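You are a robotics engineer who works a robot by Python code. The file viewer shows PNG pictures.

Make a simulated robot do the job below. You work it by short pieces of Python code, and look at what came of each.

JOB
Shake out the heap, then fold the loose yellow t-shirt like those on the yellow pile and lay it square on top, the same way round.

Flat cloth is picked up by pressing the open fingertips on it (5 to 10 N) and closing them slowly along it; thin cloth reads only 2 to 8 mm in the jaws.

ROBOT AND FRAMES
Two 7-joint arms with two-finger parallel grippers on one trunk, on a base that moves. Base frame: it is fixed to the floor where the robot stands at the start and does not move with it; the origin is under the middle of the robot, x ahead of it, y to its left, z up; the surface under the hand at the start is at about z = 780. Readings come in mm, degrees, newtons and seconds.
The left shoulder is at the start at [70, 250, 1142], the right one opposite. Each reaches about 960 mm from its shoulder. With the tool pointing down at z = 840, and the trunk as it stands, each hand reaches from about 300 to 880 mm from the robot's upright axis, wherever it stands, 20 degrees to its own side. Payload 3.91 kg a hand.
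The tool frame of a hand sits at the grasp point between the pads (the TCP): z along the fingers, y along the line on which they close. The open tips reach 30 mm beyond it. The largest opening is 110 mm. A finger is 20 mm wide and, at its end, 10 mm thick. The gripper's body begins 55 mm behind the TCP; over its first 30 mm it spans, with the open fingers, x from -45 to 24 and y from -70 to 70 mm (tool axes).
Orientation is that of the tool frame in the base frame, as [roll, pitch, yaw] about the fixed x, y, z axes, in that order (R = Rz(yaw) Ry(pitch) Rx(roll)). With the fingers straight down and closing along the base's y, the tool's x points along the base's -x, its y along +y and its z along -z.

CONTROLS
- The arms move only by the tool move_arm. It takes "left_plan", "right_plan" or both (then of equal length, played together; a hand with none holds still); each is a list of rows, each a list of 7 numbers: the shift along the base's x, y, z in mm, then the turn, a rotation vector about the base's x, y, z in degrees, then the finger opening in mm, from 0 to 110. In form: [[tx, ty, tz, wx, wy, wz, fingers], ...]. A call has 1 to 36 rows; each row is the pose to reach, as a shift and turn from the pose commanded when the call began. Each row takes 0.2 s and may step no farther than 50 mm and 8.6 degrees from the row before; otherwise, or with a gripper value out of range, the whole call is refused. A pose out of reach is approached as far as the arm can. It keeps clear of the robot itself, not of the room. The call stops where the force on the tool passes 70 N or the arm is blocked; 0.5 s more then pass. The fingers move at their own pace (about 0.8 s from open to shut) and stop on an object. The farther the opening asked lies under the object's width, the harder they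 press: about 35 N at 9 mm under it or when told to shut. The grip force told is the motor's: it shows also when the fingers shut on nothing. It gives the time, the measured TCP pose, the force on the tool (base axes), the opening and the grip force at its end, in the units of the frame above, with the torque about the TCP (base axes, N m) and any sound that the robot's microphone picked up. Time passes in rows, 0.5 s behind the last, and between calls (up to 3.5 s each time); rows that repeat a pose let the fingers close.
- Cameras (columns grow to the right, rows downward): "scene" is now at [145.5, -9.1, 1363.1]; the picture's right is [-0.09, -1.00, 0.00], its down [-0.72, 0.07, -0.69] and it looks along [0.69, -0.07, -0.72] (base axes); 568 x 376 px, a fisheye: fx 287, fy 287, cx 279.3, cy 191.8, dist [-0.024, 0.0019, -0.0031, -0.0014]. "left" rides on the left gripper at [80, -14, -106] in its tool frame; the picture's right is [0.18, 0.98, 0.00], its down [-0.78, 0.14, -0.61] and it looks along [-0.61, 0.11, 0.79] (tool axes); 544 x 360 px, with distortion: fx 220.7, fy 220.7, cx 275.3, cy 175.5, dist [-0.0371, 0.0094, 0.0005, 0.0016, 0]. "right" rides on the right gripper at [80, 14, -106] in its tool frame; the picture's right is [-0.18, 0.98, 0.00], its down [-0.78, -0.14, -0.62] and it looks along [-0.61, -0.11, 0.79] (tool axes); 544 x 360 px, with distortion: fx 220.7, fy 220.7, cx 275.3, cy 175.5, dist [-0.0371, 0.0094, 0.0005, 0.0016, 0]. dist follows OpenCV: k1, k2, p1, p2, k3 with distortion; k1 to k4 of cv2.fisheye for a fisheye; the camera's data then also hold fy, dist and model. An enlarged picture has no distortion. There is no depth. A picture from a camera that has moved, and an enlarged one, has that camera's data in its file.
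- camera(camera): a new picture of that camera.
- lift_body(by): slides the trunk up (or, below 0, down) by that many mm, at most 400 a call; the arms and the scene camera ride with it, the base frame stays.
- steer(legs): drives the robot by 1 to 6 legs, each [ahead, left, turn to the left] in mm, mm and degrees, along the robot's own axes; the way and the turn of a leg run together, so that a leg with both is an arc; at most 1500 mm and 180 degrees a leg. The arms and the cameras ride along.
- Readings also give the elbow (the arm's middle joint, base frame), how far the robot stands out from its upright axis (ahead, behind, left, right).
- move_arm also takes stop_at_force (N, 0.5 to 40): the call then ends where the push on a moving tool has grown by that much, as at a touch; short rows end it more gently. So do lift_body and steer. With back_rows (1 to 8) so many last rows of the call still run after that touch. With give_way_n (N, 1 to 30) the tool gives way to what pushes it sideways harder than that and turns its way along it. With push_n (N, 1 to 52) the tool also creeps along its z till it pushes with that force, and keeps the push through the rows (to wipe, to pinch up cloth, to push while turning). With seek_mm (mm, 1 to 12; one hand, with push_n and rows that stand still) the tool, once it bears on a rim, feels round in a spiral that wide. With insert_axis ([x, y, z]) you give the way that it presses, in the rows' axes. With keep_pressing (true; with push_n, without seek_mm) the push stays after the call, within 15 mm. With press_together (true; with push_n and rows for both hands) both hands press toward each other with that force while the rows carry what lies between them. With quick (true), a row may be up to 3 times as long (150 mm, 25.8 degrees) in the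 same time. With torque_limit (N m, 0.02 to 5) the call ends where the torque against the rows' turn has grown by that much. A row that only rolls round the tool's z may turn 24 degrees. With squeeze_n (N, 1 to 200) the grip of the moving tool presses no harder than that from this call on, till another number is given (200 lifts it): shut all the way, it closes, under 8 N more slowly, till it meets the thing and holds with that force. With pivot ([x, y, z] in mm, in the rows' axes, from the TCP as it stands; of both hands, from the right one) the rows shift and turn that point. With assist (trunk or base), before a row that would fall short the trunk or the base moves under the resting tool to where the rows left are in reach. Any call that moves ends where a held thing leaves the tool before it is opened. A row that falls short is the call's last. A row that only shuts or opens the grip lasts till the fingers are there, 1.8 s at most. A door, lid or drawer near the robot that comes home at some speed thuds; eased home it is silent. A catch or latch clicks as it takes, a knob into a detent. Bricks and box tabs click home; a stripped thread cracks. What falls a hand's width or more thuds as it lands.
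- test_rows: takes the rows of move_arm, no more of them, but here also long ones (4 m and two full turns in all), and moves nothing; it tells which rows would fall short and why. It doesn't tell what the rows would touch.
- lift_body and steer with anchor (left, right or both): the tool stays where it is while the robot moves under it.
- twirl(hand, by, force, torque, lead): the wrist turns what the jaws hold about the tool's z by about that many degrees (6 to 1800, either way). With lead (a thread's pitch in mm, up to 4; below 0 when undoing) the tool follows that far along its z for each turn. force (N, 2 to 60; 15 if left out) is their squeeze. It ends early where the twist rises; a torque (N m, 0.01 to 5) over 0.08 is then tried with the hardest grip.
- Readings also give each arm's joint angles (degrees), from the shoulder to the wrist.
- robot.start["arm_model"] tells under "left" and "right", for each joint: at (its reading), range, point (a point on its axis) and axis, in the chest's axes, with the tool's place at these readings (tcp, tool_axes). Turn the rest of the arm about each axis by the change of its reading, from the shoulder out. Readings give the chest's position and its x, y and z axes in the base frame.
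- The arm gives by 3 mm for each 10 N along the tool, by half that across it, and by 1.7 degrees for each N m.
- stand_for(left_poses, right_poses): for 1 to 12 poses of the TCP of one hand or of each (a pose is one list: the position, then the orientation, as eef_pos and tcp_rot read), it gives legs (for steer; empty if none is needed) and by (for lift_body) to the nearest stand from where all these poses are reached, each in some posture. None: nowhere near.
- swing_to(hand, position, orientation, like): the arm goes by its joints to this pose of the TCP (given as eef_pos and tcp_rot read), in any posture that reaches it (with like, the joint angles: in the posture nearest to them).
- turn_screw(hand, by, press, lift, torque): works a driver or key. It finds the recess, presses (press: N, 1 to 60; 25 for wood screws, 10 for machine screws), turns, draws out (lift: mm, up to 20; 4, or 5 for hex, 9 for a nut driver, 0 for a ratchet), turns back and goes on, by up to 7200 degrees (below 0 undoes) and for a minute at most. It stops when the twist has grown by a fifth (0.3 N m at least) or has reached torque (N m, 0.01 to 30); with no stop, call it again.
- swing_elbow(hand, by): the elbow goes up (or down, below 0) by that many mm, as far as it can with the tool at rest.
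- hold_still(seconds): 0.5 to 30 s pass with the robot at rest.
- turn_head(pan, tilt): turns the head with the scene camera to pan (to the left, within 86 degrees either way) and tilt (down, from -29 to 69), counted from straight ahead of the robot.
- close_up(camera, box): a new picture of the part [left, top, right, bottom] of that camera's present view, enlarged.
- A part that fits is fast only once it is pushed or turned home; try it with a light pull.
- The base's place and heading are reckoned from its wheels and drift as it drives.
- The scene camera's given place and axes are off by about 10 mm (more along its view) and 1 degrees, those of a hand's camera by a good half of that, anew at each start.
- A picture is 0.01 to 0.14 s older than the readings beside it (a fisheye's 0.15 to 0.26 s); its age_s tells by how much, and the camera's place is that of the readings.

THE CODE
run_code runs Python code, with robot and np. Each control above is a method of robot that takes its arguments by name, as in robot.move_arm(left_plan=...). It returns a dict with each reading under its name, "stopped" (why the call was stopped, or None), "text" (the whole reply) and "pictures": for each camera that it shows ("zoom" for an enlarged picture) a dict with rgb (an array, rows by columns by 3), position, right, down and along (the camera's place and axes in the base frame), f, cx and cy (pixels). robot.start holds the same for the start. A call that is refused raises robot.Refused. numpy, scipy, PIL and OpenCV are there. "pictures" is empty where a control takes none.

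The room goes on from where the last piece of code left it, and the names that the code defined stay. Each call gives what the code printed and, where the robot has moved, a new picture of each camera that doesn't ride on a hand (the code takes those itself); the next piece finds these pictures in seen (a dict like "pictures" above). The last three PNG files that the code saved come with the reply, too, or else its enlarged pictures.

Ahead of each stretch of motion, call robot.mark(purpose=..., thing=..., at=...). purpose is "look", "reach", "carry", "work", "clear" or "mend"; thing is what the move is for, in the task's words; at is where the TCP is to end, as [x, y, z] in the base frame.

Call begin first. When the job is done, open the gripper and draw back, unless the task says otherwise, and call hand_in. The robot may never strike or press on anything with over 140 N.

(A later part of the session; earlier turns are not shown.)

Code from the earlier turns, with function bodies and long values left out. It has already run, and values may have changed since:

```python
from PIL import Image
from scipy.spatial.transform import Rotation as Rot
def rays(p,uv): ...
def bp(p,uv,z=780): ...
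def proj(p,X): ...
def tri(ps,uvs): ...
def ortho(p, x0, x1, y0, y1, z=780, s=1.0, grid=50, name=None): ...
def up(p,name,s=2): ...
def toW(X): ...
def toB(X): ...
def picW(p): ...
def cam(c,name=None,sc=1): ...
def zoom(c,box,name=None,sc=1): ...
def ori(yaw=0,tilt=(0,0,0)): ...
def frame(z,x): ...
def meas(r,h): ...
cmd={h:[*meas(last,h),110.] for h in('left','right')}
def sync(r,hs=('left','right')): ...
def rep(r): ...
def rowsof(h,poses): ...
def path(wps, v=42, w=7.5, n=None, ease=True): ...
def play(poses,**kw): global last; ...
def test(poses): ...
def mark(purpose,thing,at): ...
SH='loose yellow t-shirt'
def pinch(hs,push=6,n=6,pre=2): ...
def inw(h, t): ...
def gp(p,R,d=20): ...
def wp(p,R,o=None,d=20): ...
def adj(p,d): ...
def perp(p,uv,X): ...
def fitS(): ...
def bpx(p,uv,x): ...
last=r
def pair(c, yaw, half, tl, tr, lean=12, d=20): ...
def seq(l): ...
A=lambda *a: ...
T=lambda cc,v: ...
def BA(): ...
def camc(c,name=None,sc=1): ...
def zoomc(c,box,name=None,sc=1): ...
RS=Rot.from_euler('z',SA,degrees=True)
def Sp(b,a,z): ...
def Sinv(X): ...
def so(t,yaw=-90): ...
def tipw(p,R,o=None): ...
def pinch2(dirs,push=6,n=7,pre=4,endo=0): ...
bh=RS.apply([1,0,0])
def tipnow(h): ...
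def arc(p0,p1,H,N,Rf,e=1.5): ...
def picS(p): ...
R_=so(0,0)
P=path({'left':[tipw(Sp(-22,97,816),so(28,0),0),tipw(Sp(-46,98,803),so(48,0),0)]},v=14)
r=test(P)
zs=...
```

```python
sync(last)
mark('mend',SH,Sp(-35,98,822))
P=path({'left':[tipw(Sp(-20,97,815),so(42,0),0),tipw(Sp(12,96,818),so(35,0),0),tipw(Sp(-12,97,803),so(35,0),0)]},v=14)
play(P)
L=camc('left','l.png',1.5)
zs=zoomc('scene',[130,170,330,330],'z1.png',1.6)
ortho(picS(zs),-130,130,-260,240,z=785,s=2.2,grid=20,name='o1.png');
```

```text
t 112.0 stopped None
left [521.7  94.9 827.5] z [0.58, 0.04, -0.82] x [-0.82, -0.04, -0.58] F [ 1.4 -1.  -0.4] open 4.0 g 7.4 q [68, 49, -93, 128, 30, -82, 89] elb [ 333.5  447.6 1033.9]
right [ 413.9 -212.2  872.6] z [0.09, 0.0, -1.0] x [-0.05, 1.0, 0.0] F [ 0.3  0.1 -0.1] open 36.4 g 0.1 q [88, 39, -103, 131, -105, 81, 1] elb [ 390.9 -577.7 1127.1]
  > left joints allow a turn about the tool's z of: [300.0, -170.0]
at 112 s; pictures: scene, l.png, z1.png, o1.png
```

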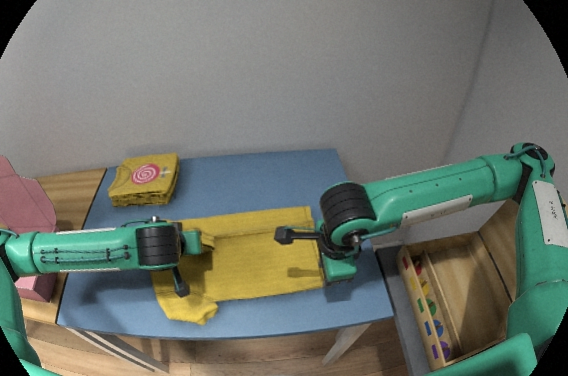

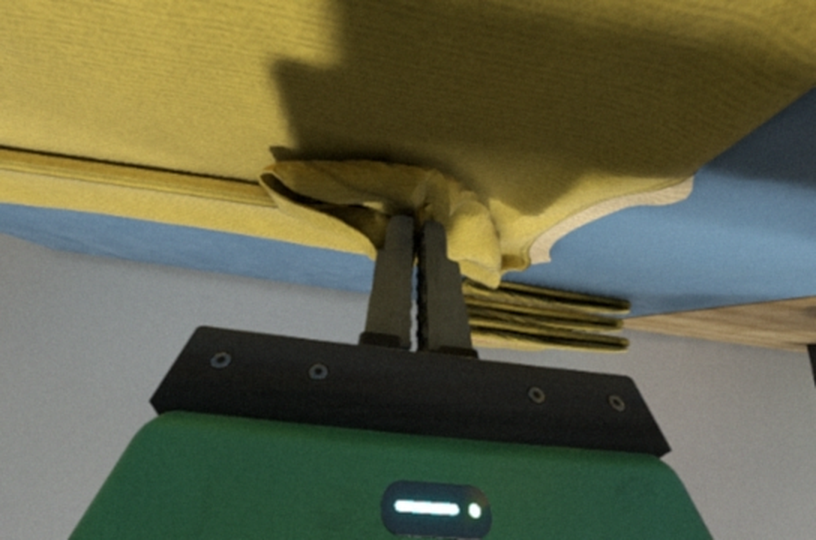

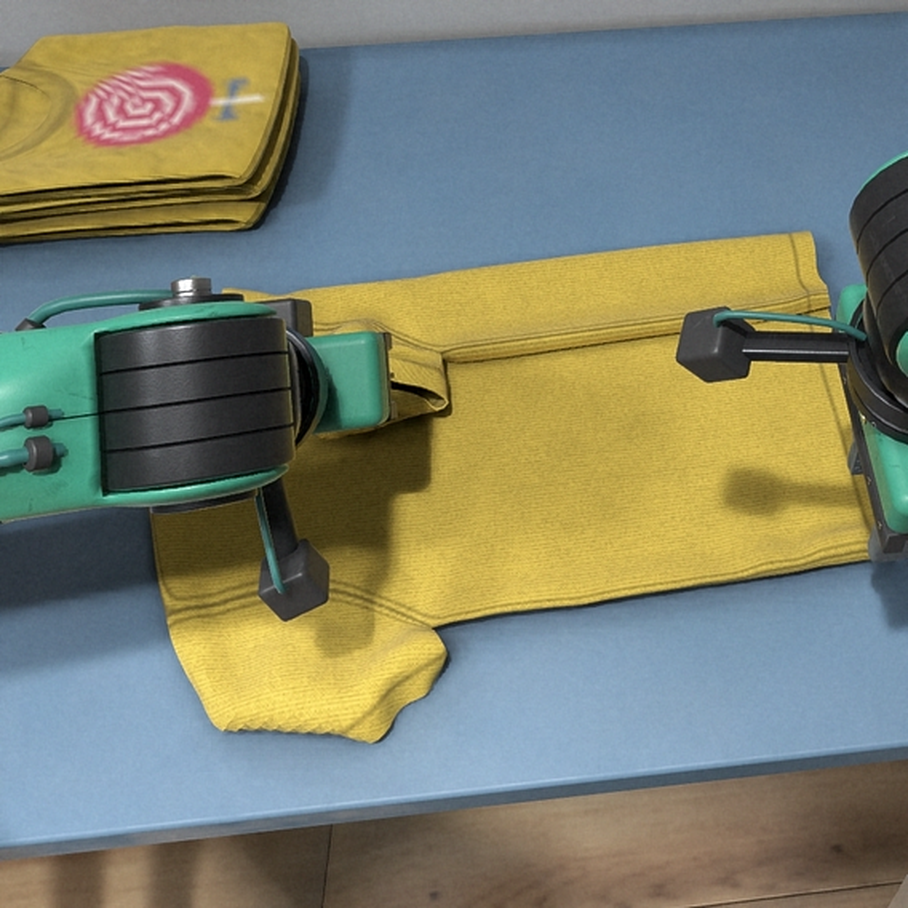

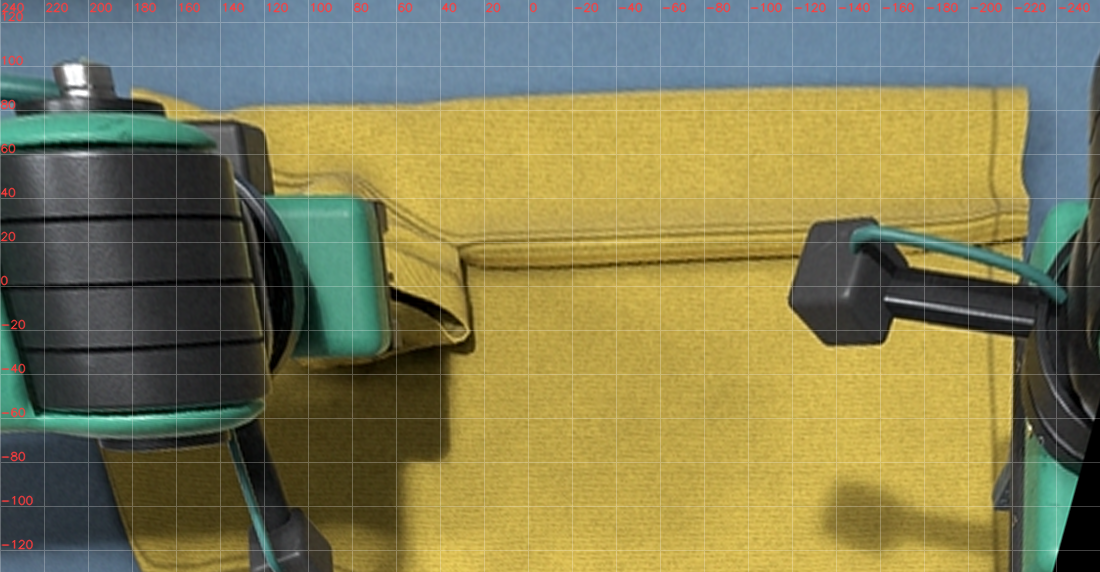

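```python
sync(last)
RA=RS*Rot.from_euler('x',18,degrees=True)*RS.inv()*so(-10)
print(RA.as_matrix()[:,2])
P=path({'right':[tipw(Sp(-20,-80,880),so(-5),10),tipw(Sp(62,70,840),RA,0),tipw(Sp(63,90,795),RA,0)]})
r=test(P)
if 'every row' in r['text']:
    mark('mend',SH,gp(Sp(63,93,785),RA,30))
    play(P)
    play({'right':[tuple(cmd['right'])]*6},push_n=8,keep_pressing=True)
    R=camc('right','r.png',1.5)
    z7_=zoomc('right',[190,70,370,190],'z2.png',1.7)
```

```text
[-0.2  0.3 -0.9]
11 rows; every row is in reach
t 115.2 stopped None
left [522.   95.6 827.7] z [0.58, 0.04, -0.82] x [-0.82, -0.04, -0.58] F [ 1.  -0.2 -0.4] open 4.0 g 6.8 q [68, 49, -93, 128, 30, -82, 89] elb [ 333.9  446.7 1034.9]
right [619.6  84.6 822.7] z [-0.19, 0.29, -0.94] x [-0.05, 0.95, 0.31] F [ 0.2  0.5 -0.2] open 0.0 g 27.2 q [77, -6, -90, 55, -83, 74, -38] elb [ 455.7 -283.5 1051. ]
  > right joints allow a turn about the tool's z of: [210.0, -130.0]
t 116.6 stopped None
left [521.8  95.3 827.8] z [0.58, 0.04, -0.82] x [-0.82, -0.04, -0.58] F [ 0.9 -0.3 -0.6] open 4.0 g 7.7 q [68, 49, -93, 128, 30, -82, 89] elb [ 333.9  446.7 1034.9]
right [618.1  87.3 814.5] z [-0.19, 0.29, -0.94] x [-0.05, 0.95, 0.31] F [ 0.6 -1.9  8.8] open 0.0 g 27.2 q [76, -6, -91, 54, -83, 74, -38] elb [ 454. -280. 1046.]
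  > right joints allow a turn about the tool's z of: [210.0, -130.0]
at 117 s; pictures: scene, r.png, z2.png
```

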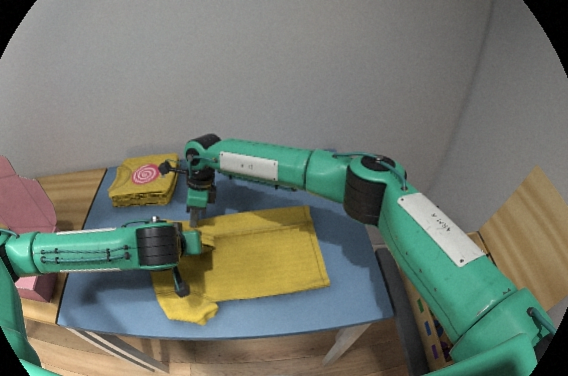

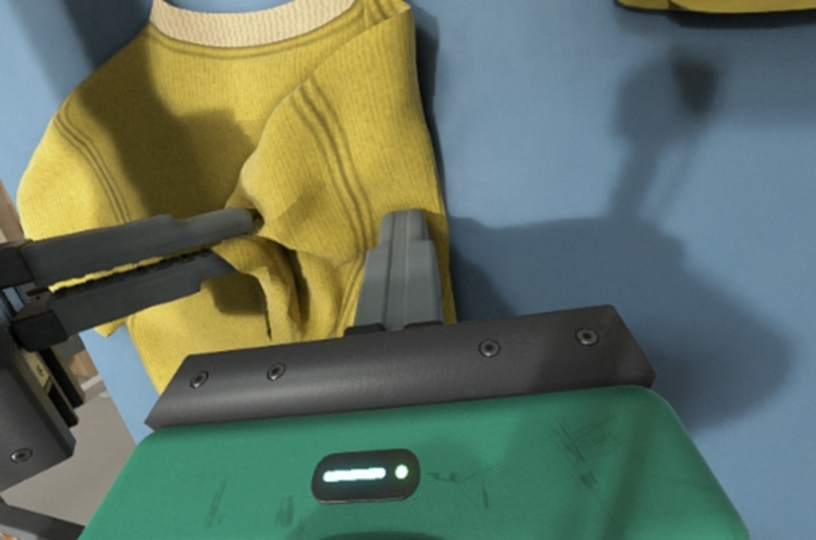

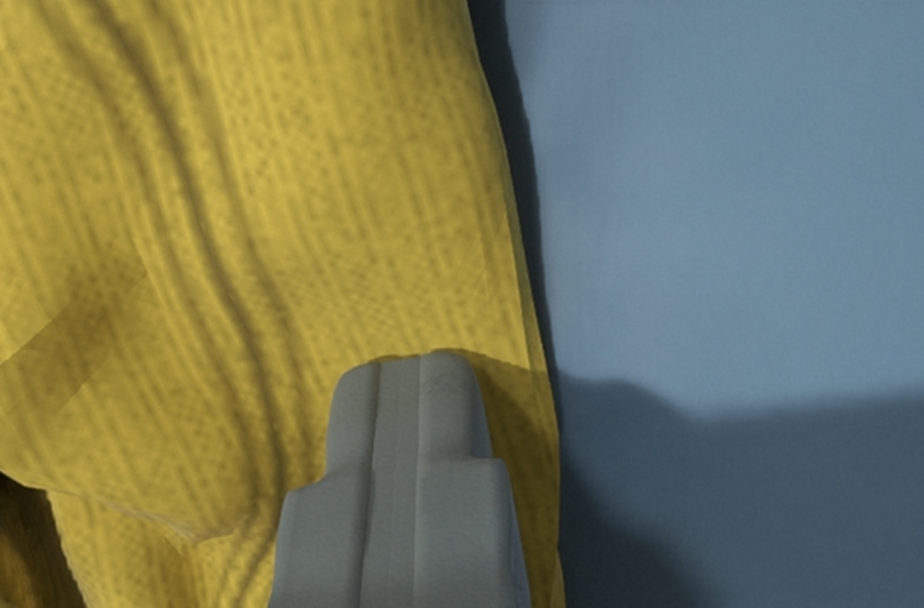

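```python
mark('mend',SH,Sp(-60,98,822))
P=path({'left':[tipw(Sp(-42,98,800),so(35,0),0)]},v=6,ease=False)
play(P,squeeze_n=2)
R=camc('right','r.png',1.5)
z7_=zoomc('right',[80,60,280,240],'z2.png',1.7)
```

```text
t 118.3 stopped None
left [492.   95.1 825. ] z [0.57, 0.03, -0.82] x [-0.82, -0.05, -0.57] F [ 1.6 -0.5 -0.4] open 4.2 g 5.0 q [67, 50, -95, 132, 28, -83, 92] elb [ 327.   452.3 1032.1]
right [618.   87.6 814.5] z [-0.19, 0.29, -0.94] x [-0.05, 0.95, 0.31] F [ 0.5 -1.5  8.4] open 0.0 g 27.4 q [76, -6, -91, 54, -83, 74, -38] elb [ 454. -280. 1046.]
  > left joints allow a turn about the tool's z of: [300.0, -170.0]
at 118 s; pictures: scene, r.png, z2.png
```

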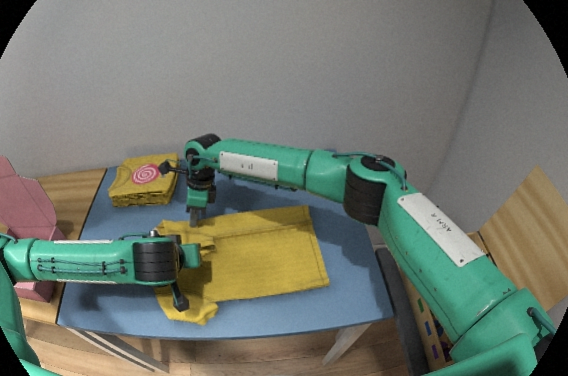

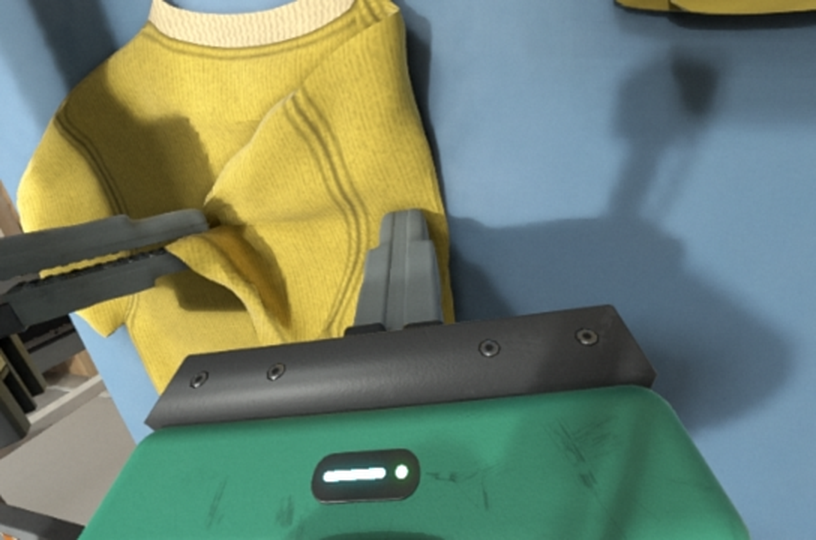

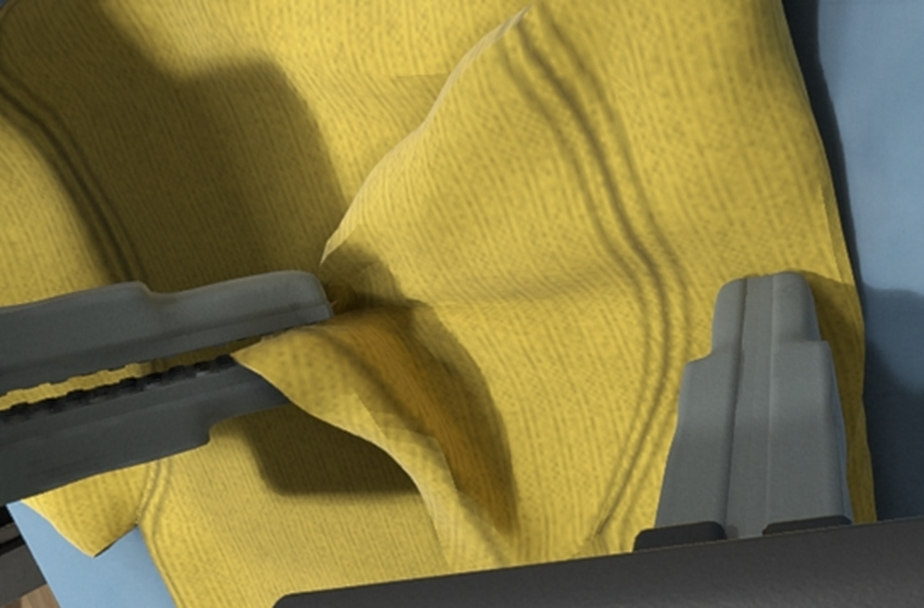

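```python
mark('mend',SH,Sp(-82,98,820))
P=path({'left':[tipw(Sp(-64,97,795),so(38,0),0)]},v=6,ease=False)
play(P)
R=camc('right','r.png',1.5)
z7_=zoomc('right',[60,60,260,240],'z2.png',1.7)
L=camc('left','l.png',1.5)
```

```text
t 119.8 stopped None
left [469.1  93.7 818.6] z [0.61, 0.03, -0.79] x [-0.79, -0.04, -0.61] F [ 3.4 -1.1 -0.2] open 4.2 g 4.1 q [64, 50, -96, 135, 21, -86, 95] elb [ 319.8  453.6 1020. ]
right [617.5  87.9 814.4] z [-0.19, 0.29, -0.94] x [-0.05, 0.95, 0.31] F [-0.3 -1.5  8.5] open 0.0 g 27.6 q [76, -6, -91, 54, -83, 74, -38] elb [ 454. -280. 1046.]
  > left joints allow a turn about the tool's z of: [300.0, -170.0]
at 120 s; pictures: scene, r.png, z2.png, l.png
```

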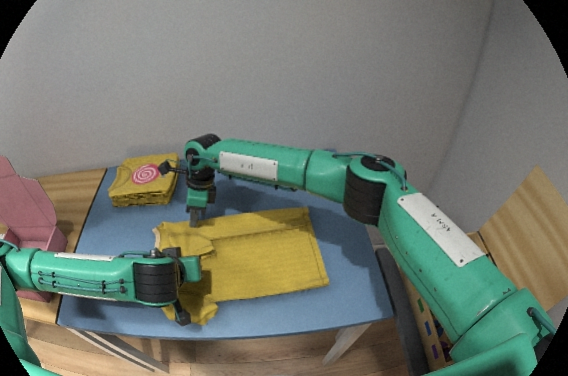

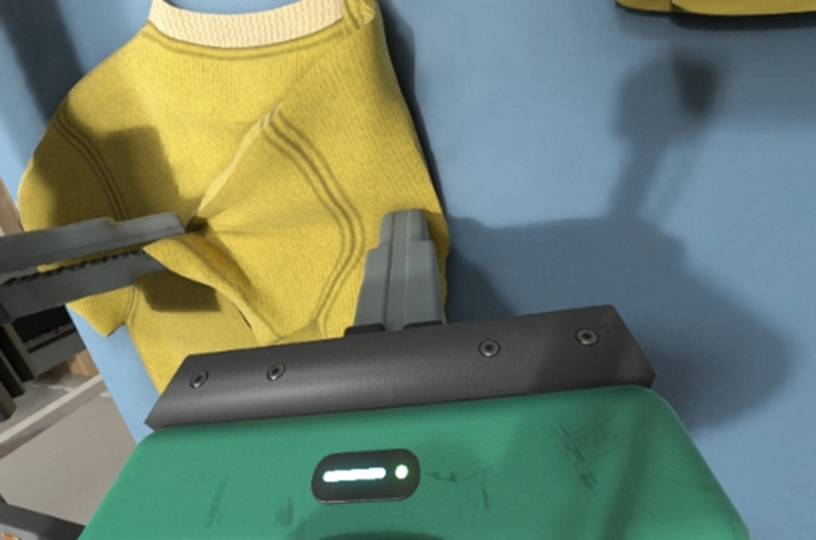

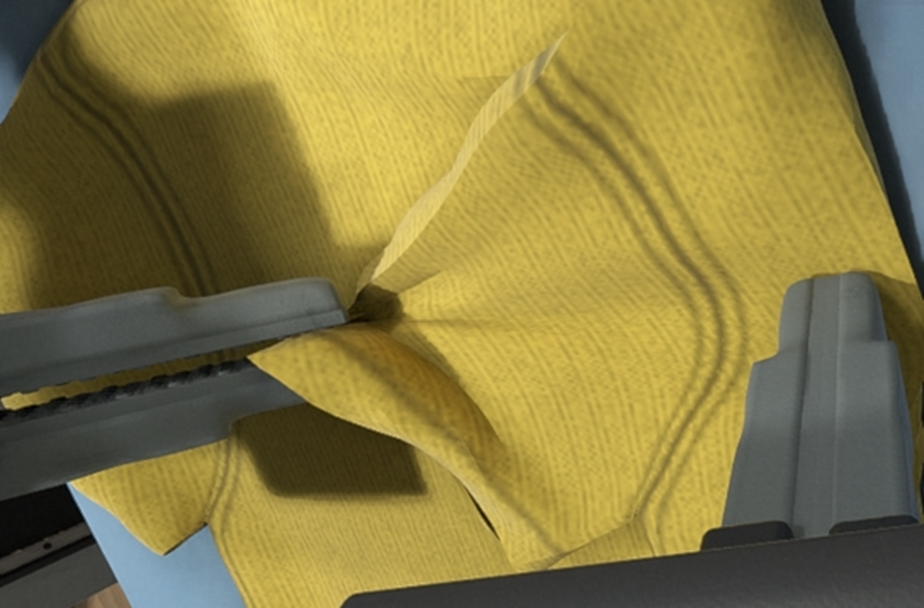

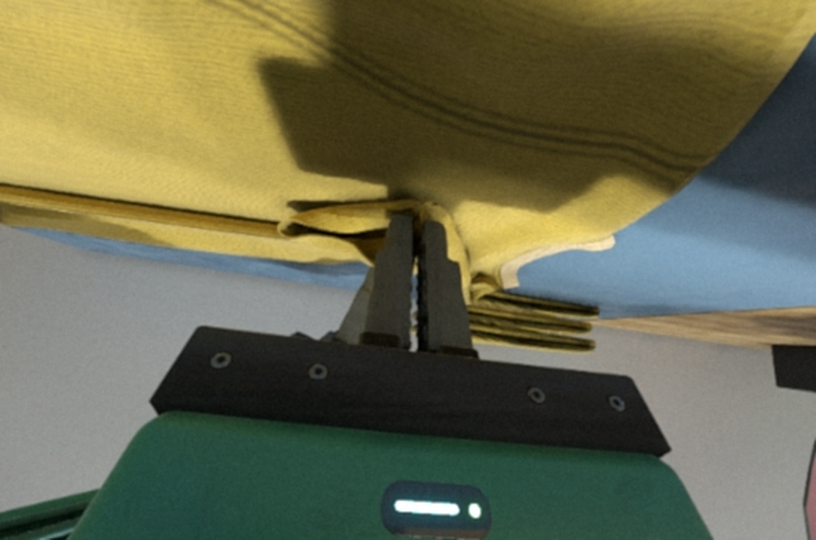

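```python
mark('clear',SH,Sp(-120,95,870))
P={'left':[tipw(Sp(-57,97,796),so(38,0),0),tipw(Sp(-57,97,796),so(38,0),14),tipw(Sp(-62,97,797),so(38,0),28)]}
c0=list(cmd['left']); cmd['left']=list(P['left'][-1])
Q=path({'left':[tipw(Sp(-95,97,815),so(32,-5),32),tipw(Sp(-190,92,850),so(8,-75),40)]}); cmd['left']=c0
P['left']+=Q['left']
play(P,squeeze_n=200)
R=camc('right','r.png',1.5)
z7_=zoomc('right',[60,60,260,240],'z2.png',1.7)
z6_=zoomc('scene',[150,205,230,275],'z1.png',1.5)
```

```text
t 122.2 stopped None
left [401.9  87.7 859.8] z [0.42, -0.04, -0.91] x [-0.83, 0.39, -0.4] F [ 0.7 -0.2 -0.3] open 35.2 g 0.1 q [72, 52, -97, 144, 42, -87, 72] elb [ 324.8  462.2 1060.9]
right [617.7  87.9 814.4] z [-0.19, 0.29, -0.94] x [-0.05, 0.95, 0.31] F [ 0.3 -1.3  8. ] open 0.0 g 27.6 q [76, -6, -91, 54, -83, 74, -38] elb [ 453.6 -278.9 1046.1]
  > left hand out of reach, approached as far as the arm can: row 8 (row 8: joint 4 at its end (1 is at the shoulder); short by 8.0 mm and 4.0 degrees)
  > left joints allow a turn about the tool's z of: [270.0, -140.0]
at 122 s; pictures: scene, r.png, z2.png, z1.png
```

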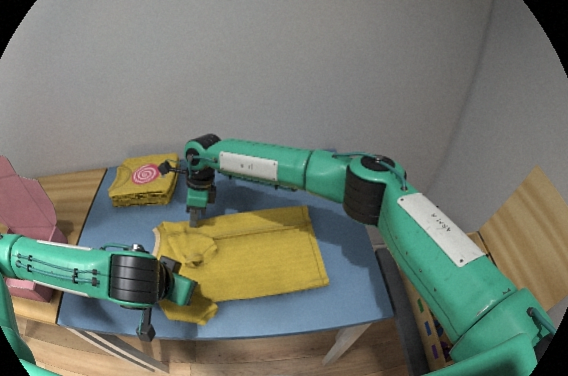

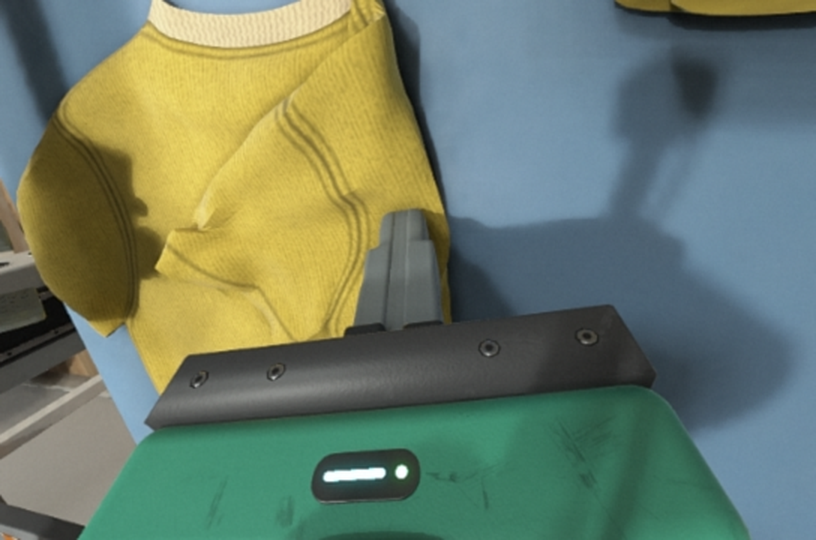

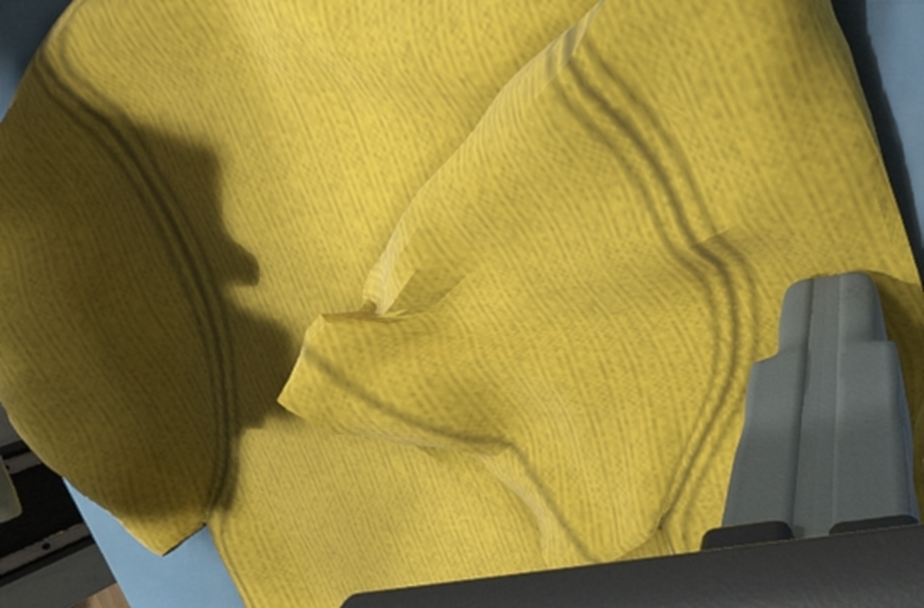

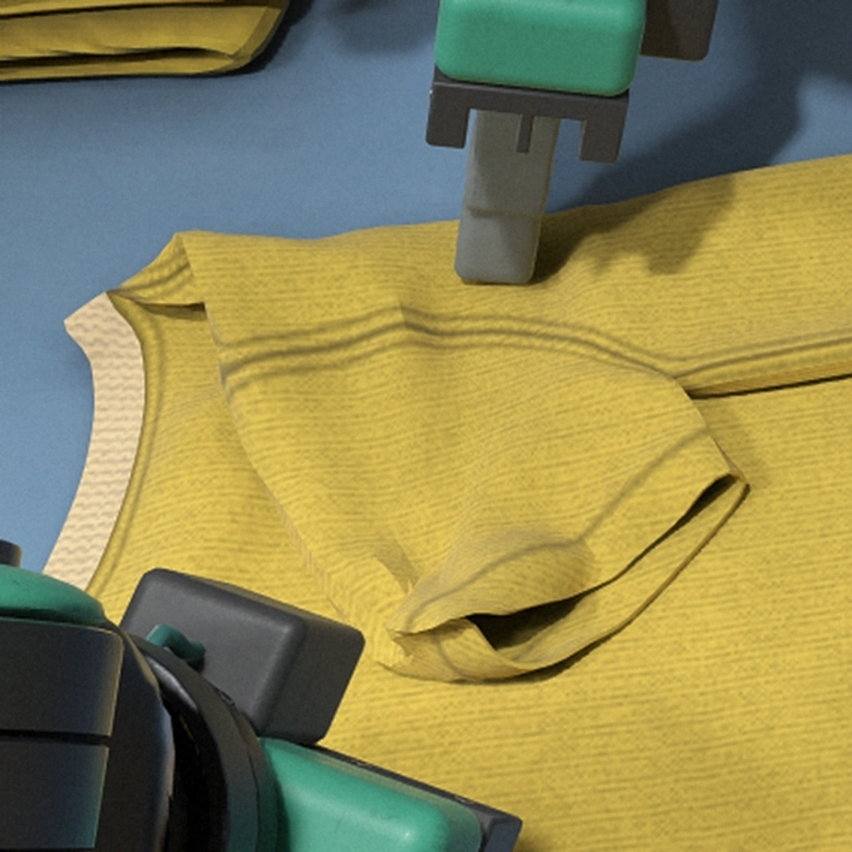

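```python
sync(last)
P=path({'left':[tipw(Sp(-150,95,842),so(14,-50),32),tipw(Sp(-185,100,835),so(5,-80),30),tipw(Sp(-202,100,815),so(2),30)],
        'right':[tipw(Sp(62,85,835),RA,0),tipw(Sp(-60,-90,870),so(0),20),tipw(Sp(-150,-205,830),so(5),36)]})
r=test(P)
if 'every row' in r['text']:
    mark('reach',SH,P['left'][-1][0])
    play(P)
    L=camc('left','l.png',1.5)
    zs=zoomc('scene',[130,170,340,350],'z1.png',1.6)
    o1=ortho(picS(L),-260,120,-20,220,z=785,s=2.2,grid=20);o2=ortho(picS(zs),-260,120,-20,220,z=785,s=2.2,grid=20)
    Image.fromarray(np.hstack([o1,o2])).save('o1.png')
```

```text
15 rows; every row is in reach
t 126.5 stopped None
left [348.5  89.6 845.3] z [0.04, -0.0, -1.0] x [-0.05, 1.0, -0.0] F [ 0.2  0.2 -0.3] open 32.2 g 0.1 q [81, 50, -104, 141, 68, -82, 7] elb [ 342.4  454.9 1095.9]
right [ 414.3 -212.5  856.3] z [0.09, 0.01, -1.0] x [-0.05, 1.0, 0.0] F [0.6 0.2 0. ] open 37.1 g 0.0 q [88, 39, -105, 130, -107, 79, 1] elb [ 391.5 -576.5 1123. ]
  > left joints allow a turn about the tool's z of: [190.0, -170.0]
  > right joints allow a turn about the tool's z of: [190.0, -180.0]
at 127 s; pictures: scene, l.png, z1.png, o1.png
```

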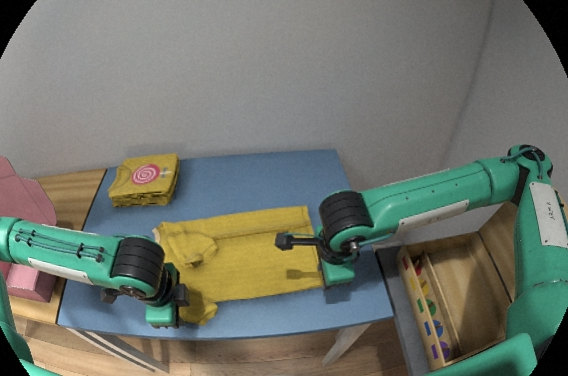

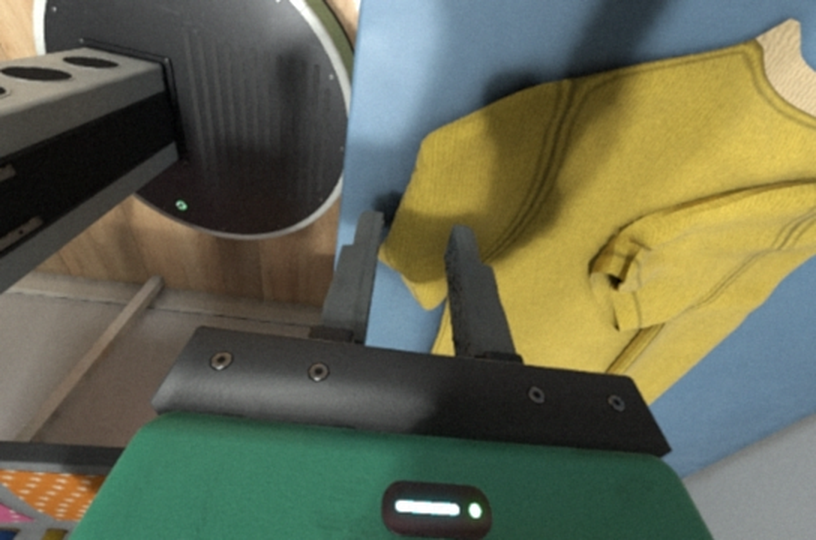

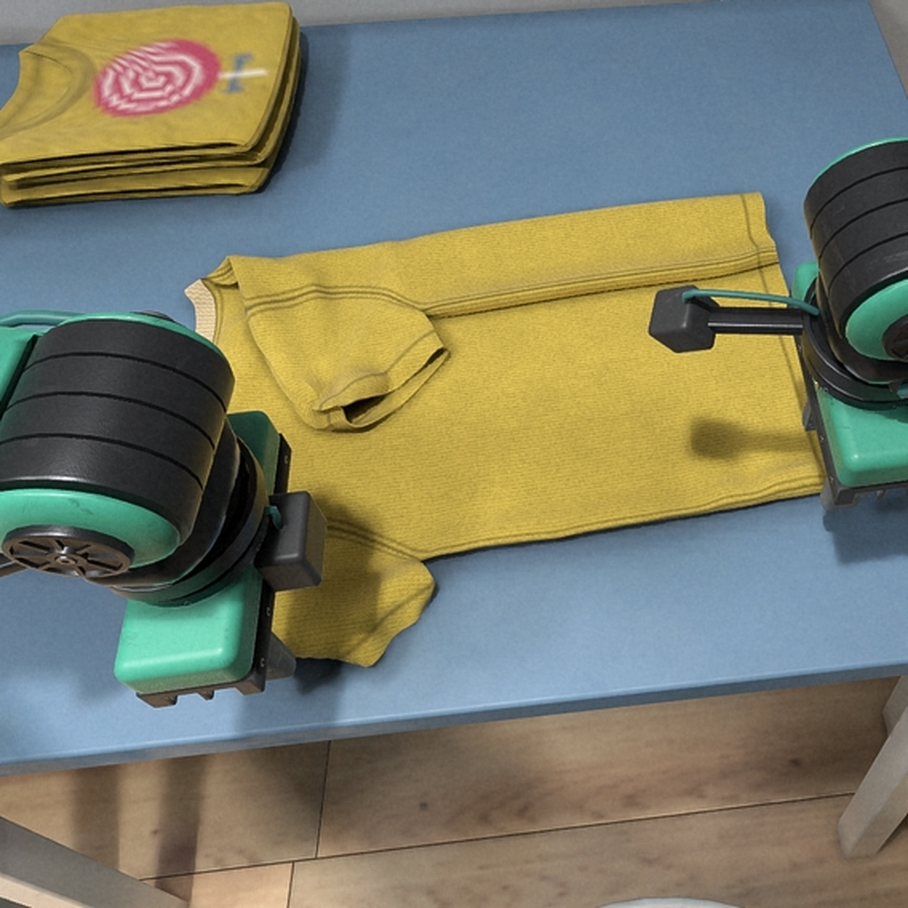

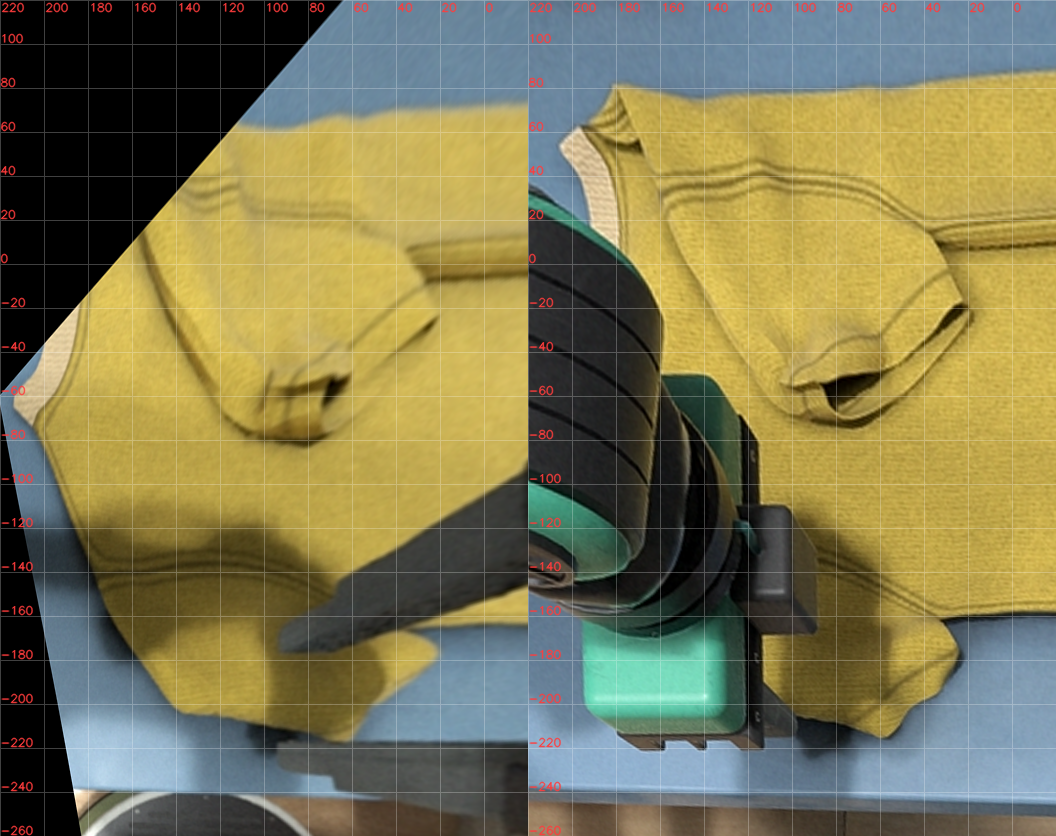

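```python
sync(last)
mark('mend',SH,Sp(-190,100,812))
play(path({'left':[tipw(Sp(-204,100,790),so(2),32)]},v=25))
pinch2({'left':bh},push=5,n=5,pre=4)
P=path({'left':[tipw(Sp(-182,100,808),so(-12),0),tipw(Sp(-172,100,822),so(-40),0)]},v=14)
r=test(P)
if 'every row' in r['text']:
    play(P)
    L=camc('left','l.png',1.5)
    z6_=zoomc('scene',[145,265,235,345],'z1.png',1.5)
```

```text
t 127.4 stopped None
left [346.4  88.7 819.6] z [0.04, -0.0, -1.0] x [-0.05, 1.0, -0.0] F [-0.1  0.3 -0.6] open 32.2 g 0.0 q [79, 50, -107, 140, 64, -80, 8] elb [ 343.6  452.4 1084.2]
right [ 414.1 -212.4  856.3] z [0.09, 0.01, -1.0] x [-0.05, 1.0, 0.0] F [0.1 0.3 0. ] open 37.1 g 0.0 q [88, 39, -105, 130, -107, 79, 1] elb [ 391.5 -576.5 1123. ]
  > left joints allow a turn about the tool's z of: [190.0, -170.0]
t 129.7 stopped None
left [359.3  89.3 809.6] z [0.04, -0.0, -1.0] x [-0.05, 1.0, -0.0] F [-1.8  0.1  4.2] open 2.3 g 19.1 q [78, 50, -107, 138, 63, -79, 5] elb [ 343.2  450.9 1080.7]
right [ 413.9 -212.5  856.2] z [0.09, 0.01, -1.0] x [-0.05, 1.0, 0.0] F [ 0.2  0.2 -0.1] open 37.1 g 0.1 q [88, 39, -105, 130, -107, 79, 1] elb [ 391.5 -576.5 1123. ]
  > left joints allow a turn about the tool's z of: [190.0, -190.0]
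8 rows; every row is in reach
t 131.8 stopped None
left [398.9  92.2 843.2] z [-0.65, -0.03, -0.76] x [-0.05, 1.0, 0.0] F [-2.   1.  -0.5] open 2.2 g 19.1 q [80, 44, -101, 110, 114, -91, -23] elb [ 370.3  424.8 1083.9]
right [ 414.1 -212.4  856.1] z [0.09, 0.01, -1.0] x [-0.05, 1.0, 0.0] F [ 0.3 -0.1  0.1] open 37.1 g 0.1 q [88, 39, -105, 130, -107, 79, 1] elb [ 391.5 -576.5 1123. ]
  > left joints allow a turn about the tool's z of: [150.0, -210.0]
at 132 s; pictures: scene, l.png, z1.png
```

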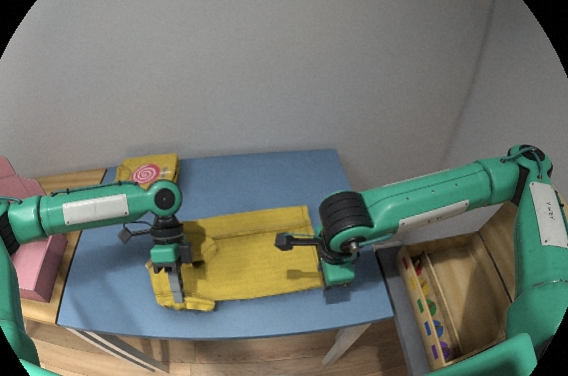

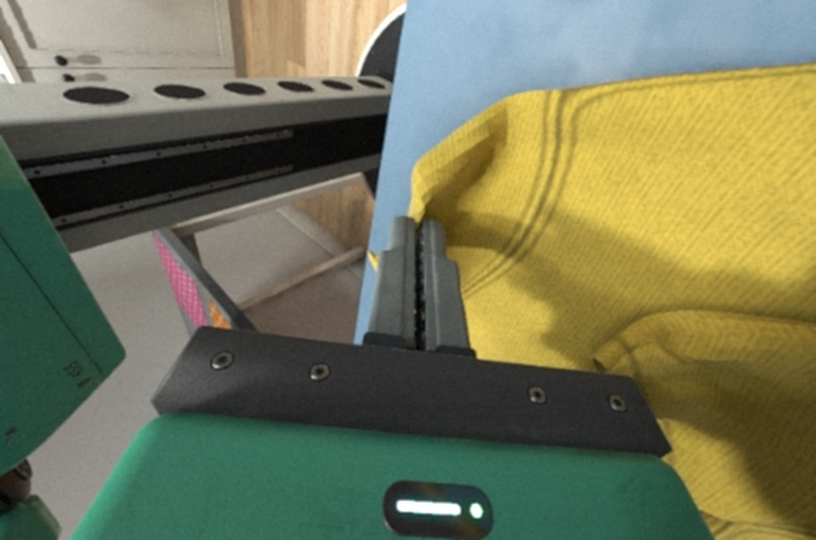

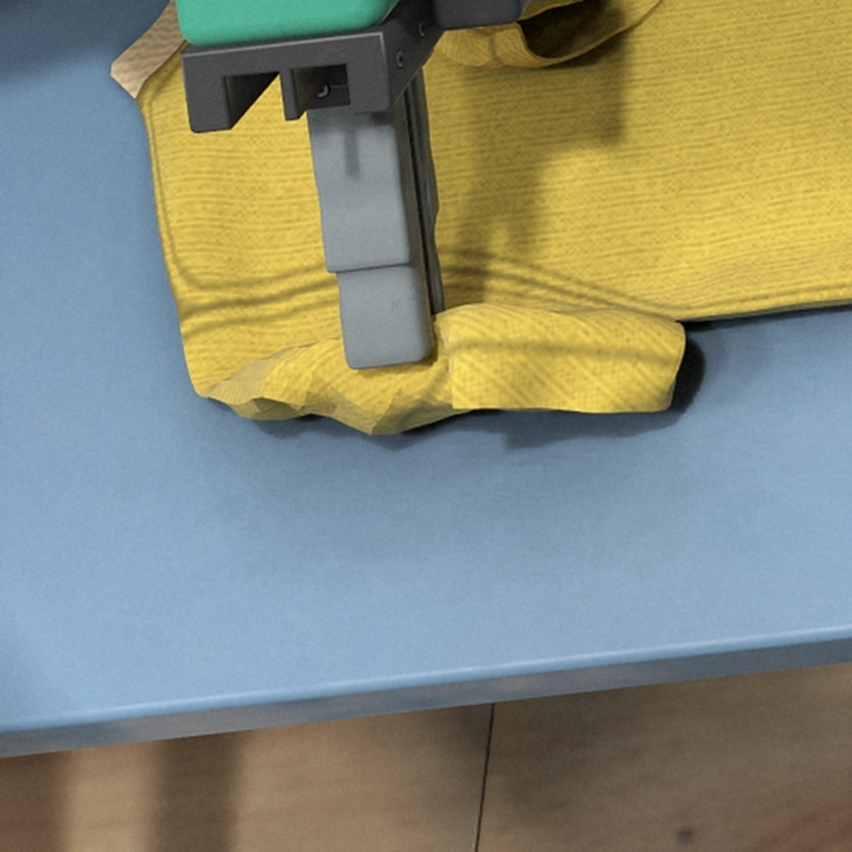

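```python
P=path({'left':[tipw(Sp(-145,100,848),so(-45),0)]},v=14)
play(P)
L=camc('left','l.png',1.5)
z6_=zoomc('scene',[145,255,235,335],'z1.png',1.5)
```

```text
t 133.2 stopped None
left [427.5  93.2 867.6] z [-0.71, -0.03, -0.7] x [-0.05, 1.0, 0.01] F [-2.4  0.7 -0.9] open 2.2 g 18.7 q [81, 42, -99, 104, 120, -97, -26] elb [ 381.   413.1 1089. ]
right [ 414.  -212.5  856.2] z [0.09, 0.01, -1.0] x [-0.05, 1.0, 0.0] F [0.4 0.2 0. ] open 37.1 g 0.1 q [88, 39, -105, 130, -107, 79, 1] elb [ 391.5 -576.5 1123. ]
  > left joints allow a turn about the tool's z of: [150.0, -220.0]
at 133 s; pictures: scene, l.png, z1.png
```

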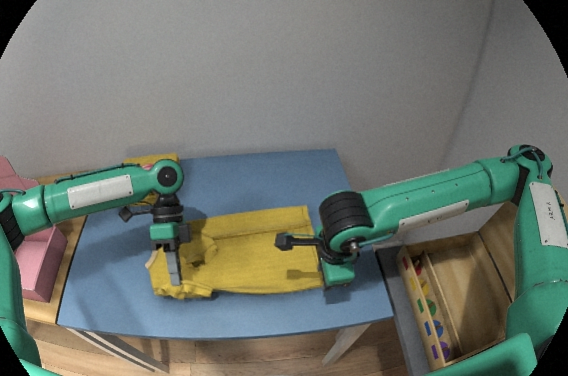

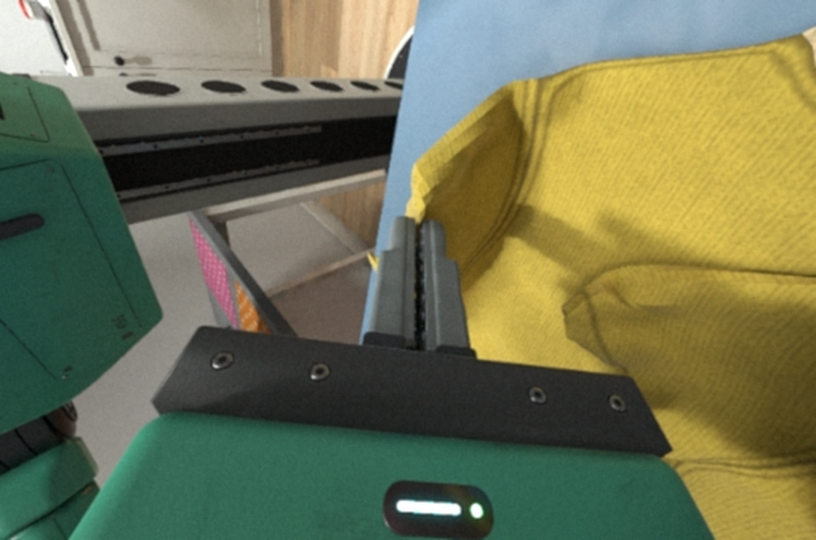

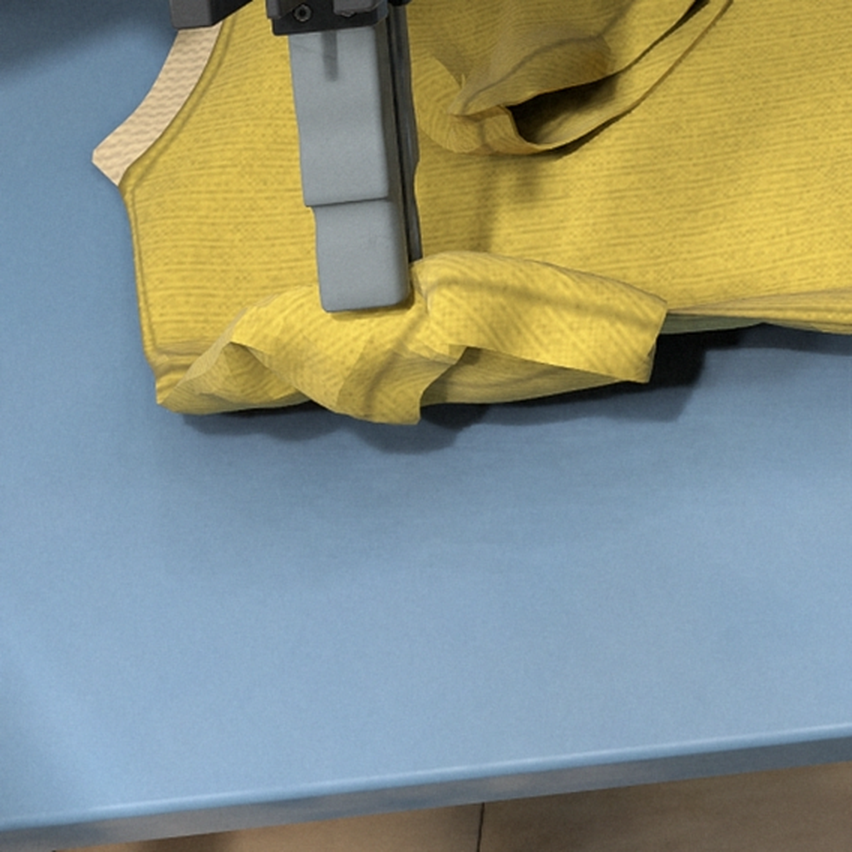

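```python
P=path({'left':[tipw(Sp(-152,100,822),so(-45),0),tipw(Sp(-163,100,798),so(-45),0)]},v=14)
P['left']+=[tipw(Sp(-164,100,800),so(-45),12),tipw(Sp(-162,100,806),so(-45),24)]
c0=list(cmd['left']); cmd['left']=list(P['left'][-1])
Q=path({'left':[tipw(Sp(-152,100,825),so(-36),28),tipw(Sp(-200,96,835),so(-3),32)]}); cmd['left']=c0
P['left']+=Q['left']
r=test(P)
if 'every row' in r['text']:
    play(P)
    L=camc('left','l.png',1.5)
    z6_=zoomc('scene',[145,265,235,345],'z1.png',1.5)
    o1=ortho(picS(L),-280,-60,-20,220,z=785,s=2.2,grid=20);o2=ortho(picS(z6_),-280,-60,-20,220,z=785,s=2.2,grid=20)
    Image.fromarray(np.hstack([o1,o2])).save('o1.png')
```

```text
14 rows; every row is in reach
t 136.4 stopped None
left [353.4  85.4 863.3] z [-0.05, 0.0, -1.0] x [-0.05, 1.0, 0.01] F [-0.7  0.6 -0.6] open 31.5 g 0.0 q [85, 50, -102, 139, 78, -82, 4] elb [ 348.9  450.3 1111. ]
right [ 414.1 -212.4  856.2] z [0.09, 0.01, -1.0] x [-0.05, 1.0, 0.0] F [ 0.4  0.1 -0.1] open 37.1 g 0.0 q [88, 39, -105, 130, -107, 79, 1] elb [ 391.5 -576.5 1123. ]
  > left joints allow a turn about the tool's z of: [180.0, -170.0]
at 136 s; pictures: scene, l.png, z1.png, o1.png
```

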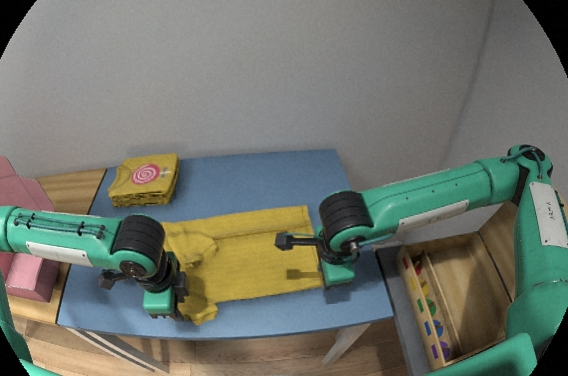

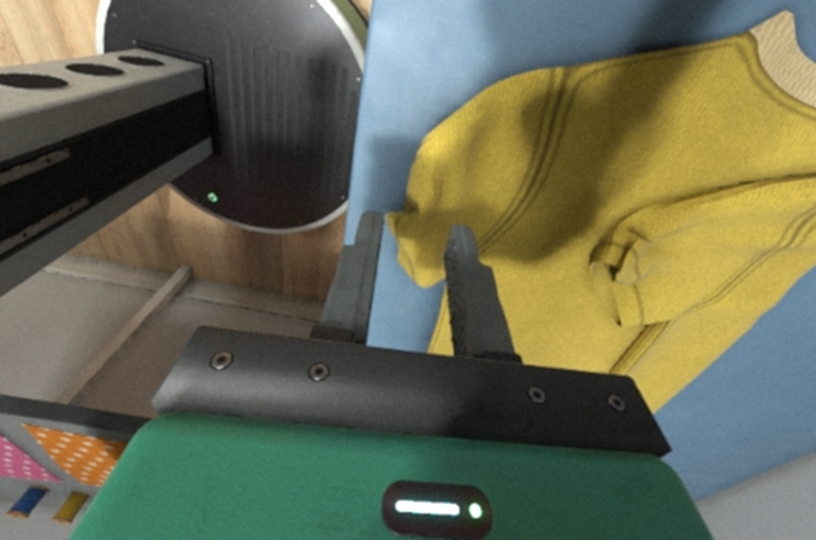

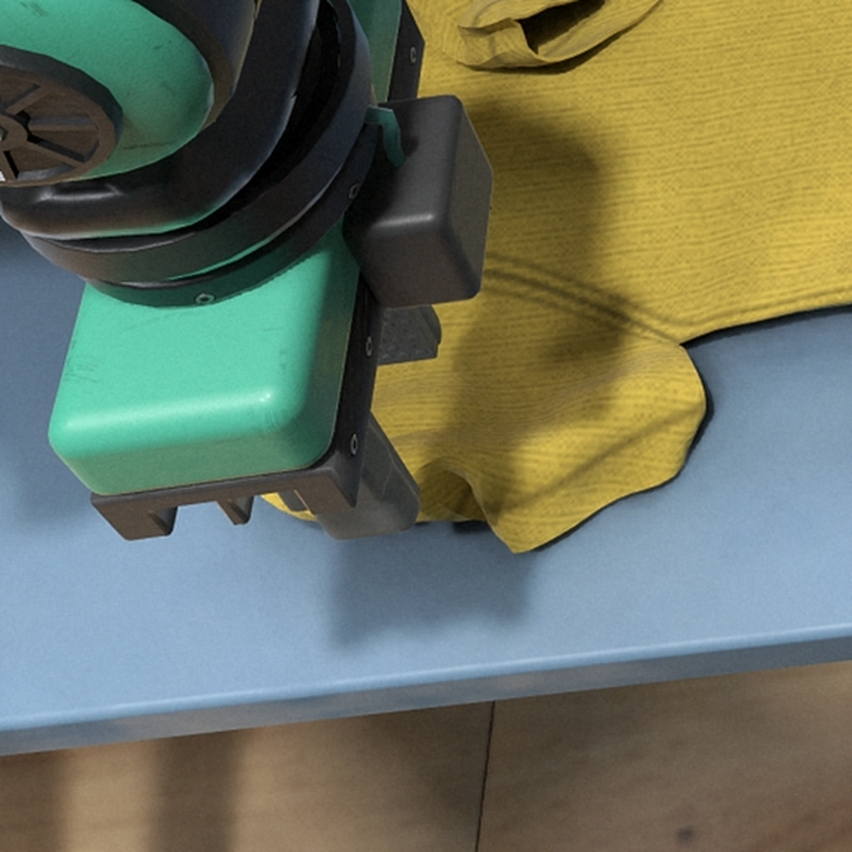

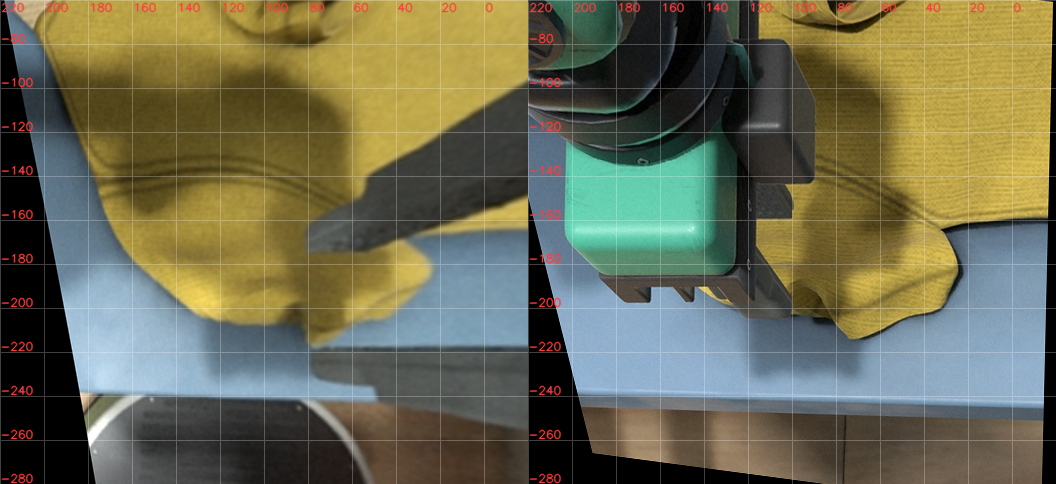

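```python
z7_=zoomc('left',[225,70,345,200],'z2.png',1.7)
z8_=zoomc('scene',[172,295,222,335],'z1.png',1.5)
```

```text
at 136 s; pictures: z2.png, z1.png
```

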